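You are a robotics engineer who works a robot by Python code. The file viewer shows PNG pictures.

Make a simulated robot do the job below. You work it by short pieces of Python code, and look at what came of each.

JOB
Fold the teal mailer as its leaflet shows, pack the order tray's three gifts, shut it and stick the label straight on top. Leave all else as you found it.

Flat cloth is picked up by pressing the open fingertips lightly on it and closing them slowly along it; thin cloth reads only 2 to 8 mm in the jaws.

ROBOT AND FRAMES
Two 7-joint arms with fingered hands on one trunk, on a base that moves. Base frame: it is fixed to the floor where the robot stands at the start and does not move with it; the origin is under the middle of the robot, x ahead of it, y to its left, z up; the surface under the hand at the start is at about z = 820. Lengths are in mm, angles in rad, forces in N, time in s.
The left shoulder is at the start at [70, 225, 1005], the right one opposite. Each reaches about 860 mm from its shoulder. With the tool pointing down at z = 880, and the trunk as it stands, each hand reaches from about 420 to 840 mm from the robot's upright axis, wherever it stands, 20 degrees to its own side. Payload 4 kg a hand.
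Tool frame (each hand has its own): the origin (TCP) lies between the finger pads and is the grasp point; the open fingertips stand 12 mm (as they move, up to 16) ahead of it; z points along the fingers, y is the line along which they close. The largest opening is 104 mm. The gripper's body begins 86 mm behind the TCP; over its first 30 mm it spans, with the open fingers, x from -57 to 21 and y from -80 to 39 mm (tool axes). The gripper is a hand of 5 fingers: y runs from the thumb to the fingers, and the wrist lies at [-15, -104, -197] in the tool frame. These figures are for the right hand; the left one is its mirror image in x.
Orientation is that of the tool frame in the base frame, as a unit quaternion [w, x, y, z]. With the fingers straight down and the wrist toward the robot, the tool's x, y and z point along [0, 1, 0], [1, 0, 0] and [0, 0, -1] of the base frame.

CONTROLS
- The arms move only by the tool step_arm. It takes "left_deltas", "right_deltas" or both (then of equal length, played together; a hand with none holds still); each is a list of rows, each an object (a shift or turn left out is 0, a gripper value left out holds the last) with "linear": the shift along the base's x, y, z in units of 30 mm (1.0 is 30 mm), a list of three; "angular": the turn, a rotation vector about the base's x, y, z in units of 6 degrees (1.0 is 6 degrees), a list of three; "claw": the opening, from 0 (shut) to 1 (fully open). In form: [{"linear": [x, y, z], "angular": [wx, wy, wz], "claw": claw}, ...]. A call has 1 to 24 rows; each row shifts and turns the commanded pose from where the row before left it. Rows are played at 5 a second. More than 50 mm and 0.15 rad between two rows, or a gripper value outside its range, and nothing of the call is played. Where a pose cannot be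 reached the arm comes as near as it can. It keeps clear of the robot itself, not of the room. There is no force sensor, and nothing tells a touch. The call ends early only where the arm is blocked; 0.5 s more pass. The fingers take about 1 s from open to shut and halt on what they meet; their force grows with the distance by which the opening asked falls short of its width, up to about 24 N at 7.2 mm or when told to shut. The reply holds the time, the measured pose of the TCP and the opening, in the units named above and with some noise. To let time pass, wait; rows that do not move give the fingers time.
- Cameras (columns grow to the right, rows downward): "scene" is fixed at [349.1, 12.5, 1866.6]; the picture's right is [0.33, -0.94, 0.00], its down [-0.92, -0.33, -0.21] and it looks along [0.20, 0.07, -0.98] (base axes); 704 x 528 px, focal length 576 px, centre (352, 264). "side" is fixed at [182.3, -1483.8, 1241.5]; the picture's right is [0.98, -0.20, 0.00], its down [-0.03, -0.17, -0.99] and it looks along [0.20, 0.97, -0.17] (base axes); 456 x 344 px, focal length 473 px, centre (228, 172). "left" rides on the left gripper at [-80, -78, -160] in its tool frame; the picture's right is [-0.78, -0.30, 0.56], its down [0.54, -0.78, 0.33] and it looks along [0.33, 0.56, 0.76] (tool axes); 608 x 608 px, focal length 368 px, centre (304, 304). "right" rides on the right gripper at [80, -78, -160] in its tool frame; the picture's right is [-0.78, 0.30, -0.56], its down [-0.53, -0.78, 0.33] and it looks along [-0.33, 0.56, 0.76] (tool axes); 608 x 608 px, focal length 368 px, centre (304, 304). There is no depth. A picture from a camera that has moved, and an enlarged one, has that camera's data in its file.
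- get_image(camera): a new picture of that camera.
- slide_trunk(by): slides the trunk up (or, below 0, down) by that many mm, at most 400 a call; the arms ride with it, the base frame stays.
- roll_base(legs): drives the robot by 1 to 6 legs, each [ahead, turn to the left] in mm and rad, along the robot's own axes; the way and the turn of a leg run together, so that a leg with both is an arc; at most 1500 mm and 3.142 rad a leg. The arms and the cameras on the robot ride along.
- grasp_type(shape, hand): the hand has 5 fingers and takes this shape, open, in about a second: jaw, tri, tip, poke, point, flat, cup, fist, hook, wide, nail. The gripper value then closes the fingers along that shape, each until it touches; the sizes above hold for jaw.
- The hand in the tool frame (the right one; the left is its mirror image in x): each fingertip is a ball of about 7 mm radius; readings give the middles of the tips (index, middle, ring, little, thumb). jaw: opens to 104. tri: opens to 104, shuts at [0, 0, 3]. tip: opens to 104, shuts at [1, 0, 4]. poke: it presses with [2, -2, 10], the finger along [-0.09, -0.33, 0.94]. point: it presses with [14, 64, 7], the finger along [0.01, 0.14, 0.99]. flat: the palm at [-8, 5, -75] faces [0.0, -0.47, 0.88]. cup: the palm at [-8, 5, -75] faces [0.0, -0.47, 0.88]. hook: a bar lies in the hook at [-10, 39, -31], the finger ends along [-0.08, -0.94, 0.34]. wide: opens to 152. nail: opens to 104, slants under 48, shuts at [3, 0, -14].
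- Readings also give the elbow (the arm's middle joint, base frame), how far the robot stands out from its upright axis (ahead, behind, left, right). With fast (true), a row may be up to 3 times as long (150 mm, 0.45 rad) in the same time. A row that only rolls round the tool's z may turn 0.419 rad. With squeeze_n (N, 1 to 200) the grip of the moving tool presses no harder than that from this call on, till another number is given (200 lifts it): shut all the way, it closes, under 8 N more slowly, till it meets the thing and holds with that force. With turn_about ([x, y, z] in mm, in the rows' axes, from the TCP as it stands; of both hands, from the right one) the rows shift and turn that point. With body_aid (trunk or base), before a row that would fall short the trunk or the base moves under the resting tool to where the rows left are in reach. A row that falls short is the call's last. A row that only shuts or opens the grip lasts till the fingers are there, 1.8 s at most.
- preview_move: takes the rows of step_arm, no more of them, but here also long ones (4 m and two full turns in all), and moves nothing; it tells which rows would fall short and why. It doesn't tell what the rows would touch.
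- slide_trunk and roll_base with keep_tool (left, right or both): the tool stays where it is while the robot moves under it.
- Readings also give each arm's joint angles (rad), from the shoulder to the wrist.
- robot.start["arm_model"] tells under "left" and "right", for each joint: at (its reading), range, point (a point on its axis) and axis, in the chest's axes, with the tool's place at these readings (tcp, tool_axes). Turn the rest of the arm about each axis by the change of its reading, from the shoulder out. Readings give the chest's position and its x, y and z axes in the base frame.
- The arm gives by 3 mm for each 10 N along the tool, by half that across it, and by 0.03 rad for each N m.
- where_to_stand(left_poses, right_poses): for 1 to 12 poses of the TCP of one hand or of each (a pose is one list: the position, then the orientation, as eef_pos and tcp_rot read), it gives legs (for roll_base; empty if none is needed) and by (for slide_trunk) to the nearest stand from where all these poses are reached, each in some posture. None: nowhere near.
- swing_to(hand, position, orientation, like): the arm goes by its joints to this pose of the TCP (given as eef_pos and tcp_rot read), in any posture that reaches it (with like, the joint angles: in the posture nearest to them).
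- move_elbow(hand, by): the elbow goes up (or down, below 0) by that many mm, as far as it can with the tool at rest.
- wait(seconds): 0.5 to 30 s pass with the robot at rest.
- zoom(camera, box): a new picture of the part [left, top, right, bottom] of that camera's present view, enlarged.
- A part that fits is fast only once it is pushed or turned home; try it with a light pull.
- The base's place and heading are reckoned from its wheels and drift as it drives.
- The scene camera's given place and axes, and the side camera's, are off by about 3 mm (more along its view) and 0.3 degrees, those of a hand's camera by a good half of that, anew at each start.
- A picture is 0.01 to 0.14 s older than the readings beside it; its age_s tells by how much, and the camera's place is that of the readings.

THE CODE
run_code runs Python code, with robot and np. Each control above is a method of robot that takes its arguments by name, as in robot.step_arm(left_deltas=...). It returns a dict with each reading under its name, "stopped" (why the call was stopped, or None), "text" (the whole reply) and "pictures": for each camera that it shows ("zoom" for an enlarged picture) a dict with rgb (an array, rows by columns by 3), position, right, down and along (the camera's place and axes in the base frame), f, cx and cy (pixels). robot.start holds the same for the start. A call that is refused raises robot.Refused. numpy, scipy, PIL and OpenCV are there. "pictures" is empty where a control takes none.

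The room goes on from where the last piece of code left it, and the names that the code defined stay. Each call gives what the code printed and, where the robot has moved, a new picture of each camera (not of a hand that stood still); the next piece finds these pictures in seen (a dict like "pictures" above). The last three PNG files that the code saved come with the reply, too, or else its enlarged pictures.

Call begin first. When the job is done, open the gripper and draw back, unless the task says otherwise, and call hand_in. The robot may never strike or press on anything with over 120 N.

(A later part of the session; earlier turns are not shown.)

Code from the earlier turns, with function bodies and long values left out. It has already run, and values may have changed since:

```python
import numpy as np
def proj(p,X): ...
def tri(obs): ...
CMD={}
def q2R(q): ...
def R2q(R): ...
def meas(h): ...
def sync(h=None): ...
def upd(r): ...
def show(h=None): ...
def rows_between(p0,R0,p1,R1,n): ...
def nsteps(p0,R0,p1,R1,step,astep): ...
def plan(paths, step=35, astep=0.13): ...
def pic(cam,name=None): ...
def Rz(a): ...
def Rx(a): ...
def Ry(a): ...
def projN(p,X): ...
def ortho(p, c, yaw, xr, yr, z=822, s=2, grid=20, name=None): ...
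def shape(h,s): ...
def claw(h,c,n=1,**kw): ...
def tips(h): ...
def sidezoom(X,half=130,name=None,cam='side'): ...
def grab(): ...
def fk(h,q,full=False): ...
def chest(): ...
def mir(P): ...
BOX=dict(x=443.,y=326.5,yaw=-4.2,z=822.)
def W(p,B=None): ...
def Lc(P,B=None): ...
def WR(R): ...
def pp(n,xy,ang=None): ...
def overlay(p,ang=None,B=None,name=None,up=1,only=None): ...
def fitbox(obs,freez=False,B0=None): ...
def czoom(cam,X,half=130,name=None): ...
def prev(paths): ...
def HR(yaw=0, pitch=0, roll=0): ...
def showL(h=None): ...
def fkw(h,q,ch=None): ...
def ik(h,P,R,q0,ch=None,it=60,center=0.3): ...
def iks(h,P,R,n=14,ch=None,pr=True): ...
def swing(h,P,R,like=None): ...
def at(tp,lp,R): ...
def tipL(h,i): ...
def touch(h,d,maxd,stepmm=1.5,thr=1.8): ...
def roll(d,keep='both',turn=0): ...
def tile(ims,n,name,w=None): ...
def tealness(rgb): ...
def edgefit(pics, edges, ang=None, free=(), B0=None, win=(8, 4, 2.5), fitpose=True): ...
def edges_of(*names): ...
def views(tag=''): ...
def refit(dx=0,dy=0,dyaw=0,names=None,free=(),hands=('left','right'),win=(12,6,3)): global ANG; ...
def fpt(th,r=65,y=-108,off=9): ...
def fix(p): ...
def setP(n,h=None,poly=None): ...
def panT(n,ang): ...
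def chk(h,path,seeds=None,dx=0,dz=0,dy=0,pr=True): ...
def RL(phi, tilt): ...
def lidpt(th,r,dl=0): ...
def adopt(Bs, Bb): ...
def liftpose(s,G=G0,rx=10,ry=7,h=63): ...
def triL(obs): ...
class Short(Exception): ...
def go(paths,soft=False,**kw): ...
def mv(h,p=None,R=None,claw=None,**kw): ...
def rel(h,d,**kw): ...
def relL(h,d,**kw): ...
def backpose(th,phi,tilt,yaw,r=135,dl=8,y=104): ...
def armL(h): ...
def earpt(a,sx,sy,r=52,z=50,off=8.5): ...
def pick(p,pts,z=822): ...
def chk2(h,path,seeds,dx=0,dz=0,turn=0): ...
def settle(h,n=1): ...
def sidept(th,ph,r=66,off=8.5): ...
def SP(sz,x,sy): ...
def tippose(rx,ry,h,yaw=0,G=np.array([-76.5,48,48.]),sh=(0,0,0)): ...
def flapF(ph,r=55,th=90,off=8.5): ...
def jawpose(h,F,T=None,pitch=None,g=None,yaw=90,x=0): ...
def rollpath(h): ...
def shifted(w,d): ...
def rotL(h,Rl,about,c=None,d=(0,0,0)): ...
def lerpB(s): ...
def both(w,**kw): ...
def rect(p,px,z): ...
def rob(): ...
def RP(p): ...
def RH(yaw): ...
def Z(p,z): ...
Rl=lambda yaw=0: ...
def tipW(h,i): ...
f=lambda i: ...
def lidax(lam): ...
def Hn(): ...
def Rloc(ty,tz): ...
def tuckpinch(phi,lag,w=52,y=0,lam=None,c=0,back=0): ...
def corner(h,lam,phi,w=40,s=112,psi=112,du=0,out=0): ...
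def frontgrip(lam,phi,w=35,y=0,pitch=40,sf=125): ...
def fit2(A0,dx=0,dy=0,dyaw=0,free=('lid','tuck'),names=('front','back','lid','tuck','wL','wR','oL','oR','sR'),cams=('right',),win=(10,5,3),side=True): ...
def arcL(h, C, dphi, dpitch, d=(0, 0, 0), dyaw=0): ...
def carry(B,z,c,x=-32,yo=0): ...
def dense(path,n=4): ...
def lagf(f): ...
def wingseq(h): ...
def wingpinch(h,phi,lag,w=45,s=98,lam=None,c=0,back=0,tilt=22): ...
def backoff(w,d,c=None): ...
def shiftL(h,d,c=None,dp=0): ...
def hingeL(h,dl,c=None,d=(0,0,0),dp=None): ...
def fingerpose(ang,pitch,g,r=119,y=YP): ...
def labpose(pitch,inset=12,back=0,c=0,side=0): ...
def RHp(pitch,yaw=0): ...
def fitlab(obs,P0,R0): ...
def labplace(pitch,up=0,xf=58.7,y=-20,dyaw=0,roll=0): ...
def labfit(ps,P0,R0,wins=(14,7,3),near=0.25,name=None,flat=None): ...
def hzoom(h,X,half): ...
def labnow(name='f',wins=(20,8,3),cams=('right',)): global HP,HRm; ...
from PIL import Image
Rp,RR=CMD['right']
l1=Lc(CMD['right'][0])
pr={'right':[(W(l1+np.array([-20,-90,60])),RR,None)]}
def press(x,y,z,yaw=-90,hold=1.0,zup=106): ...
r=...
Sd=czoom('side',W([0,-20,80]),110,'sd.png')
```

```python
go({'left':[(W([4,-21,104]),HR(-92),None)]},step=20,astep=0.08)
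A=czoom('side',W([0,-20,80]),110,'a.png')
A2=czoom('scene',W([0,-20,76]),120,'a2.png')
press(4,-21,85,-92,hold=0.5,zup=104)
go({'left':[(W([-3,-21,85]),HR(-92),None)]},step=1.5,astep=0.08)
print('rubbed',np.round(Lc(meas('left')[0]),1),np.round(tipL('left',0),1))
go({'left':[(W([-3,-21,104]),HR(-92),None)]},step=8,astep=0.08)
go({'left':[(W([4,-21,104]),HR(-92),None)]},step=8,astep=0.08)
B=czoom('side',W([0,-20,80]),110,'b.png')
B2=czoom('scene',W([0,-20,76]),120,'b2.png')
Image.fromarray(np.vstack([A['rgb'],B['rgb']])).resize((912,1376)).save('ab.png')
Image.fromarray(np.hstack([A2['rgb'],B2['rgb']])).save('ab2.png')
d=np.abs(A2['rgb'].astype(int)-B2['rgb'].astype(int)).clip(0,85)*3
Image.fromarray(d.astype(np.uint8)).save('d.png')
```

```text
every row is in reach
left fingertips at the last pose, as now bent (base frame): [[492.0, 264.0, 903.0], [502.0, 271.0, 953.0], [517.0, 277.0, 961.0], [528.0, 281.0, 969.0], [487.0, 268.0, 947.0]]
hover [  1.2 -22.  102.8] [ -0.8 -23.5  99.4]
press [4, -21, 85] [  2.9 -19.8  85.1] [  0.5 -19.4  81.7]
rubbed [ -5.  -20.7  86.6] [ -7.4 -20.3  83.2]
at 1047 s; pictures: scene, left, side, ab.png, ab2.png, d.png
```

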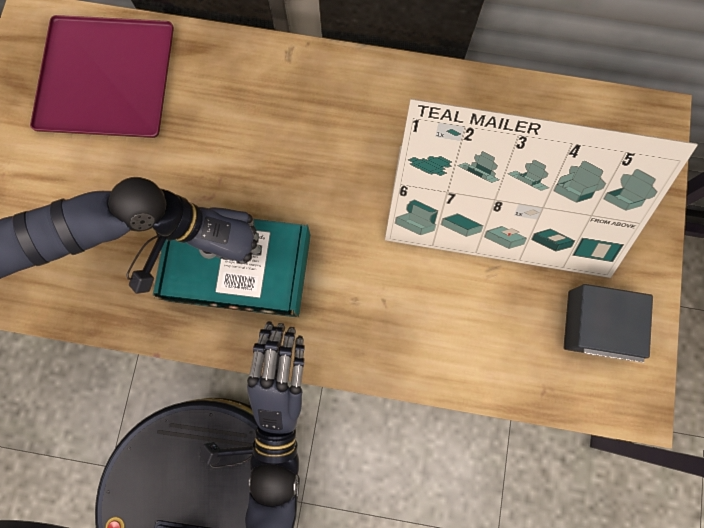

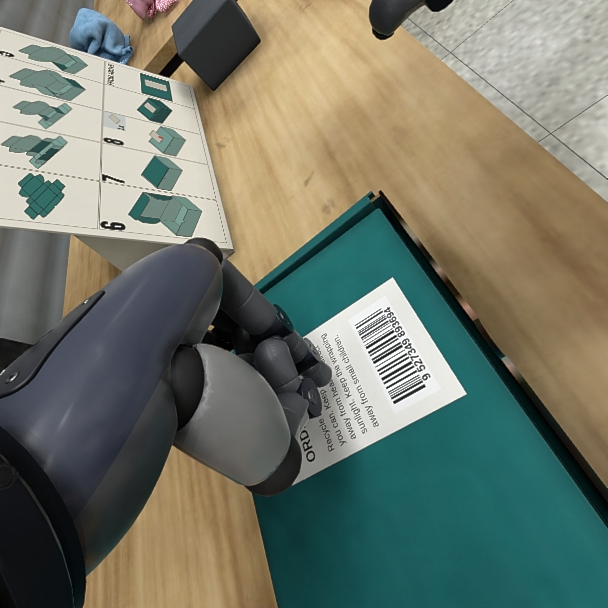

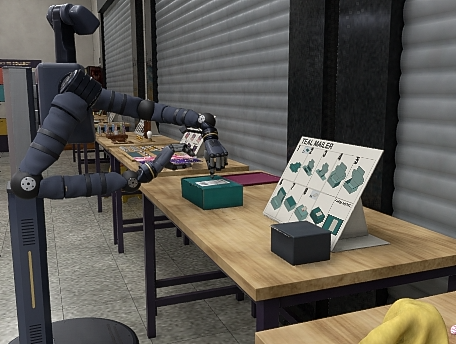

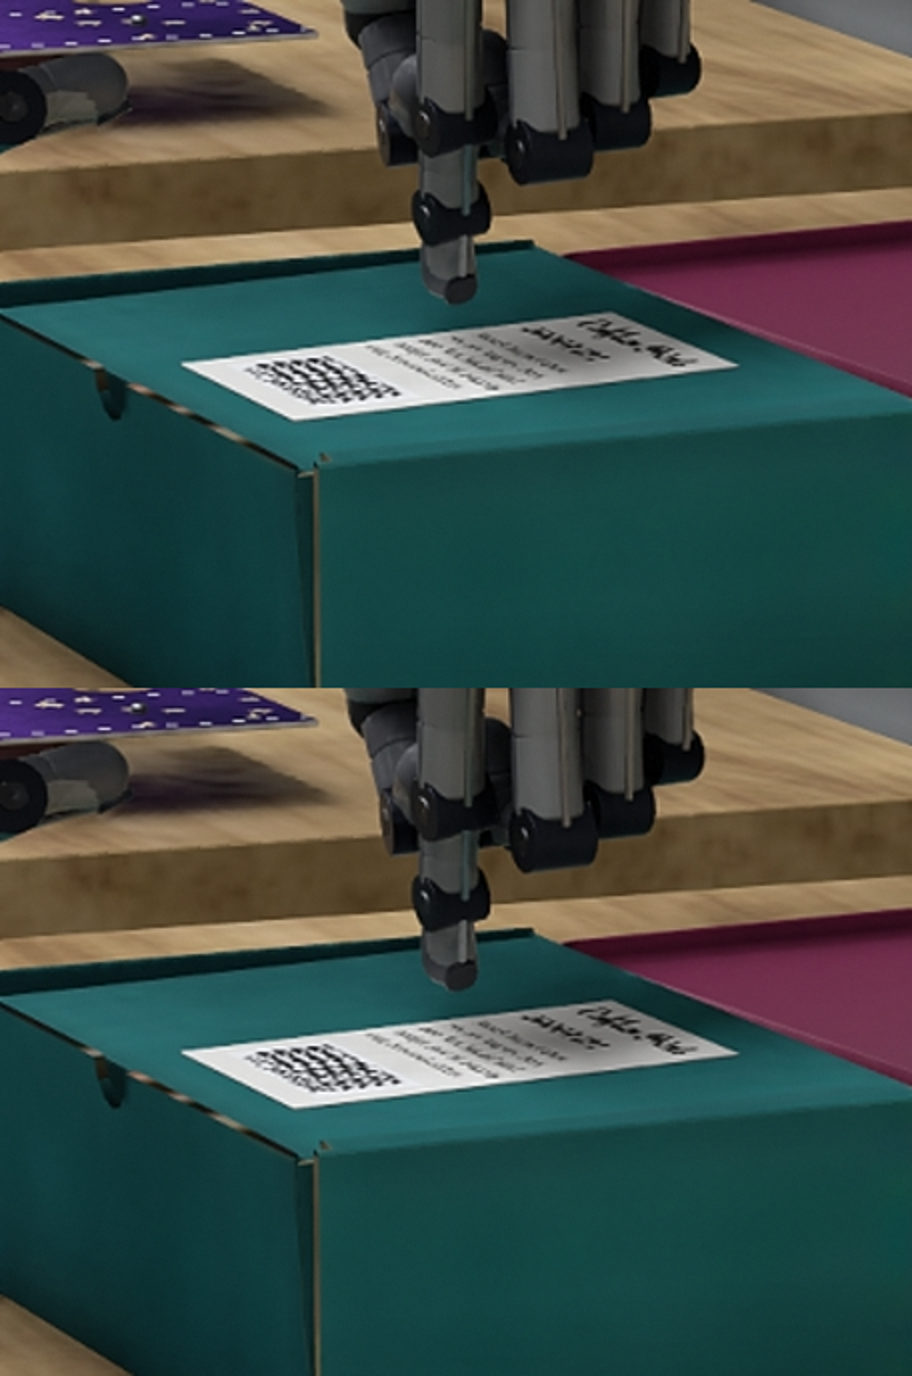

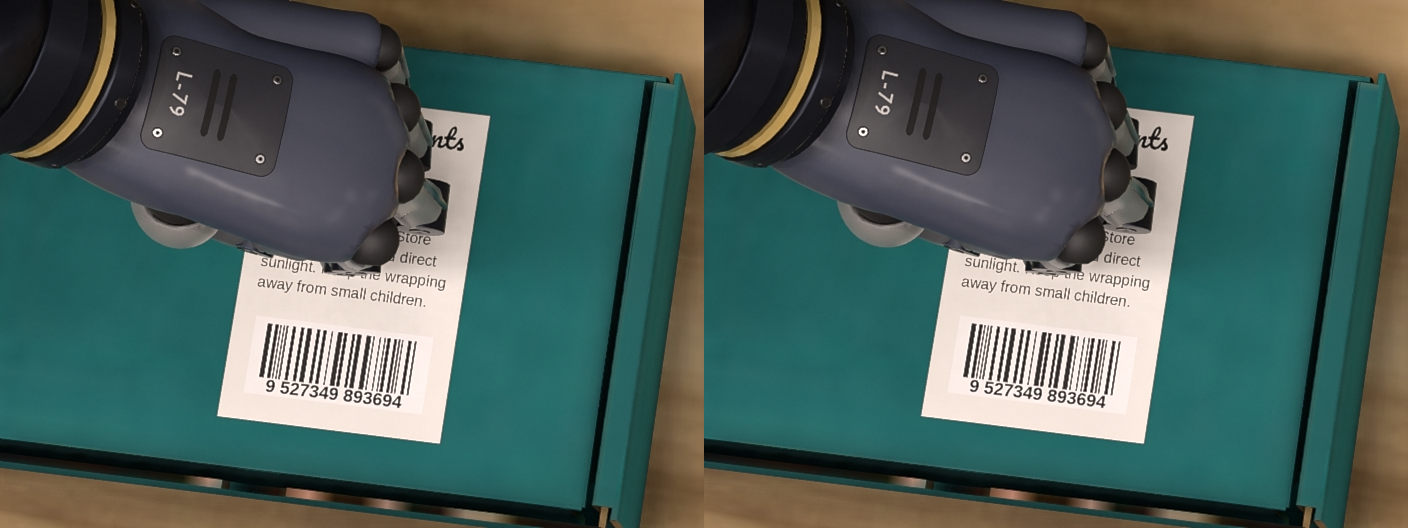

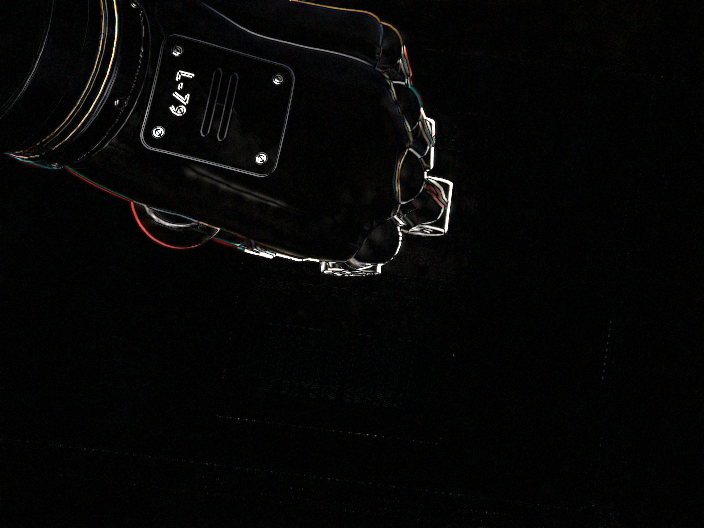

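```python
pl={'left':[(W([4,-21,170]),HR(-92),None),(W([-10,90,230]),HR(-92),None),(W([-20,190,240]),HR(-85),None)]}
r=prev(pl); print(r['text'][:300])
if r['text'].startswith('every row'): go(pl,step=30,astep=0.08)
l1=Lc(CMD['right'][0]); print(np.round(l1))
pr={'right':[(W(l1+np.array([0,-110,50])),RR,None)]}
r=prev(pr); print(r['text'][:300])
if r['text'].startswith('every row'): go(pr,step=30,astep=0.08)
show()
```

```text
every row is in reach
left fingertips at the last pose, as now bent (base frame): [[420.0, 465.0, 1058.0], [430.0, 473.0, 1108.0], [444.0, 480.0, 1116.0], [455.0, 485.0, 1123.0], [416.0, 467.0, 1102.0]]
every row is in reach
left fingertips at the last pose, as now bent (base frame): [[420.0, 465.0, 1058.0], [430.0, 473.0, 1108.0], [444.0, 480.0, 1116.0], [455.0, 485.0, 1123.0], [416.0, 467.0, 1102.0]]
[-122. -113.  185.]
every row is in reach
right fingertips at the last pose, as now bent (base frame): [[425.0, 52.0, 1071.0], [429.0, 36.0, 1072.0], [430.0, 18.0, 1076.0], [422.0, 2.0, 1082.0], [419.0, 40.0, 1036.0]]
every row is in reach
right fingertips at the last pose, as now bent (base frame): [[425.0, 52.0, 1071.0], [429.0, 36.0, 1072.0], [430.0, 18.0, 1076.0], [422.0, 2.0, 1082.0], [419.0, 40.0, 1036.0]]
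left pos [ 422.3  464.7 1061.6] err [-2.1 -1.5 -0.4] roterr(deg) [ 0.1 -0.3 -0.2] grip 0.2 poke t 1051.0
right pos [ 419.9   41.5 1054. ] err [ 1.4  0.5 -2.7] roterr(deg) [-0.   0.2  0.3] grip 20.1 jaw t 1051.0
at 1051 s; pictures: scene, right, left, side
```

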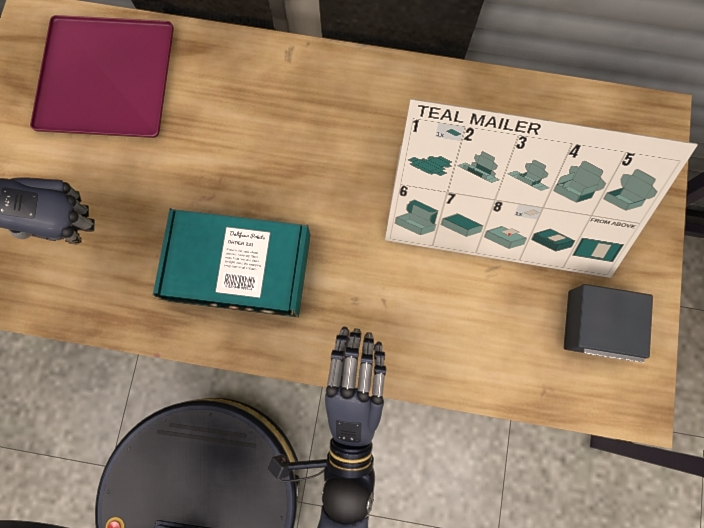

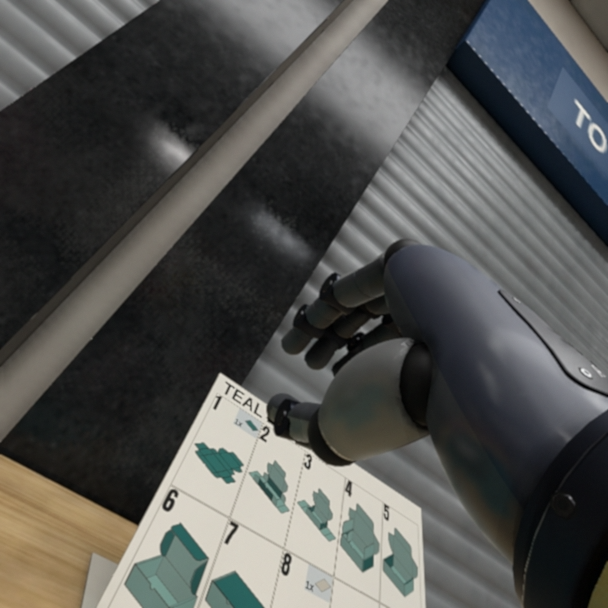

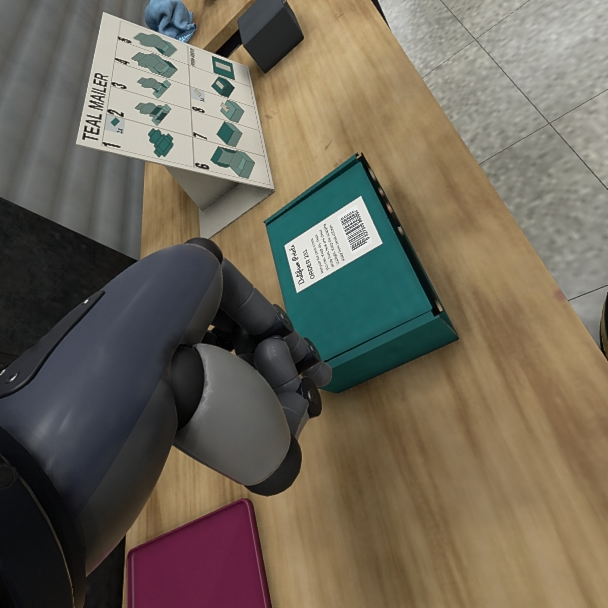

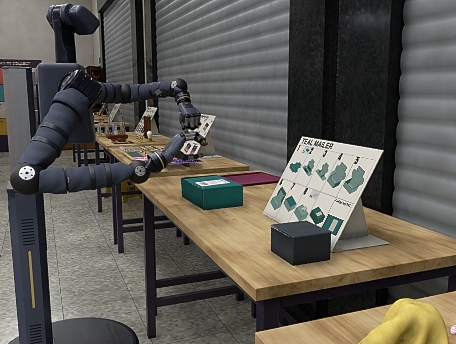

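```python
upd(robot.grasp_type(shape='jaw',hand='left'))
r=robot.step_arm(left_deltas=[{'claw':1.0}],right_deltas=[{'claw':1.0}]); upd(r)
r=robot.wait(seconds=5); upd(r)
print(r['left_grip_width'],r['right_grip_width'])
S0=robot.start['pictures']['scene']['rgb']; S1=robot.get_image(camera='scene')['pictures']['scene']['rgb']
Image.fromarray(np.hstack([S0,S1])).save('cmp.png')
S2=czoom('scene',W([0,0,60]),150,'sc2.png')
ortho(S2,np.array([BOX['x'],BOX['y']]),BOX['yaw'],(-110,110),(-150,150),z=822+75,s=3,grid=20,name='o.png')
Sd=czoom('side',W([0,-20,45]),120,'sd.png')
Image.fromarray(Sd['rgb']).resize((912,688)).save('sd.png')
Image.fromarray(np.hstack([S0,S1])).save('cmp.png')
```

```text
95.8 100.8
at 1060 s; pictures: scene, right, left, side, o.png, sd.png, cmp.png
```

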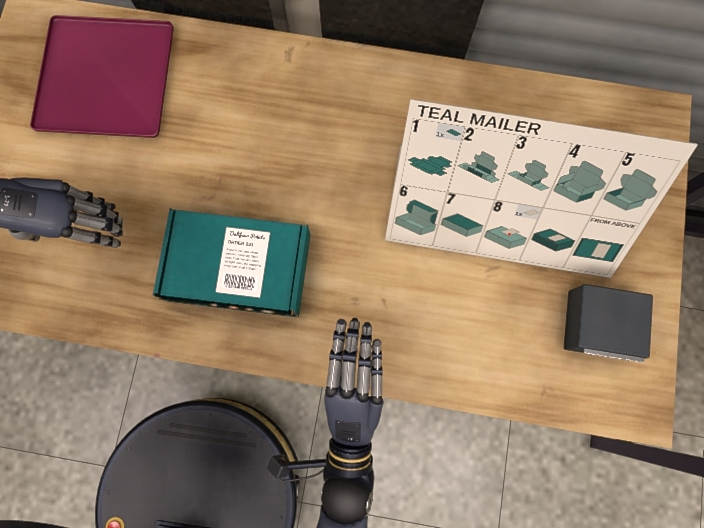

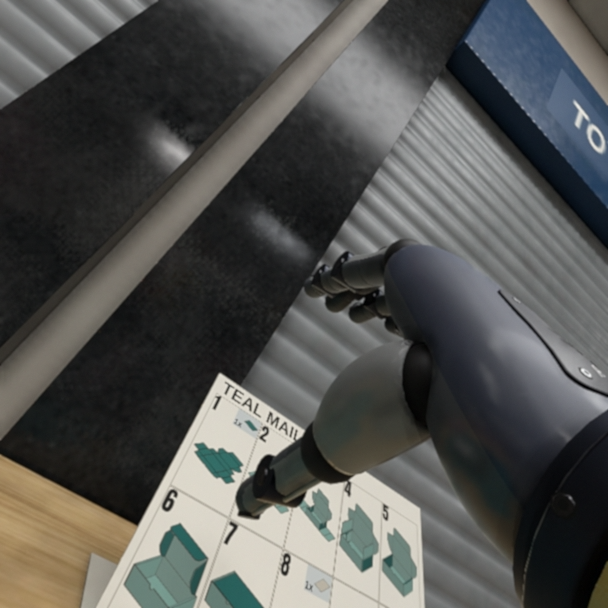

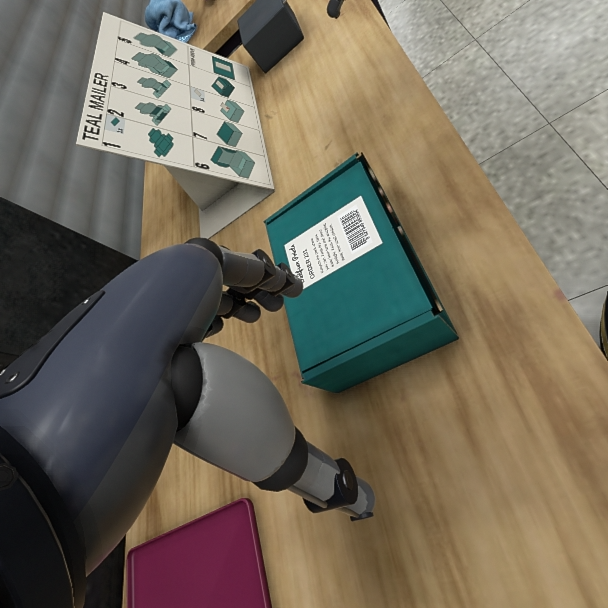

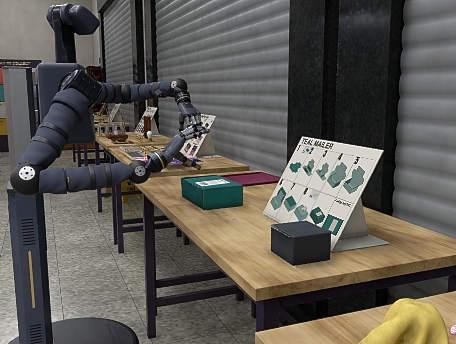

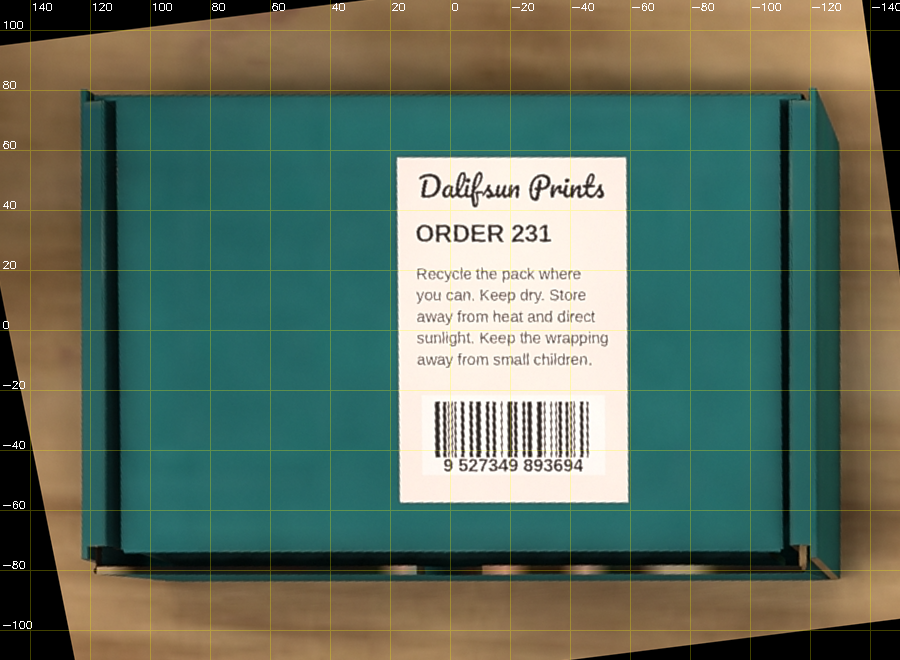

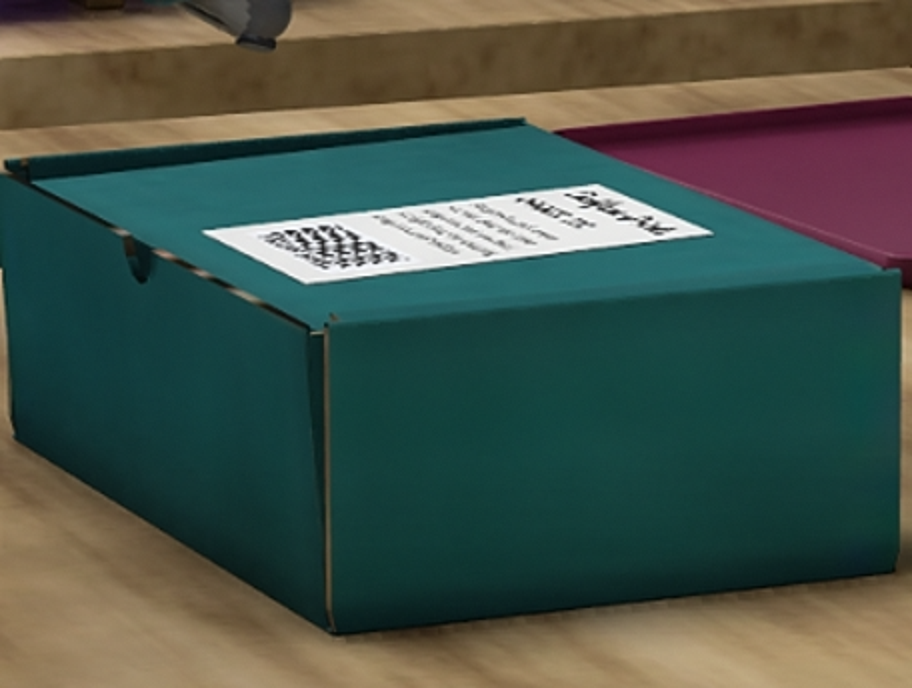

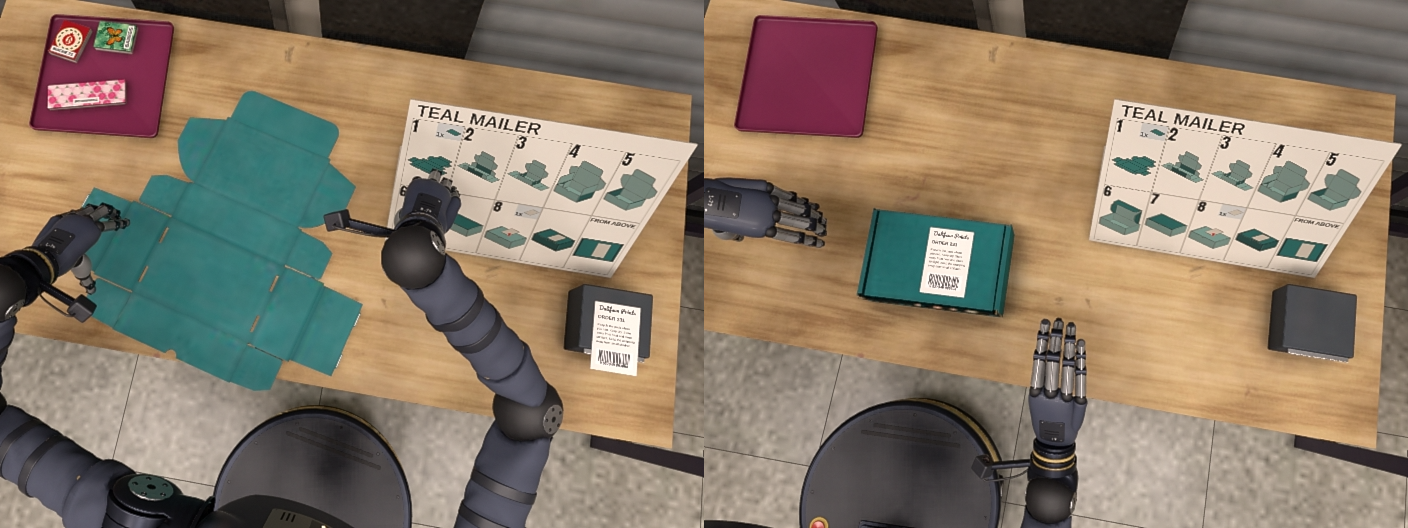

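Request:
hand_in()

```text
Handed in.
```

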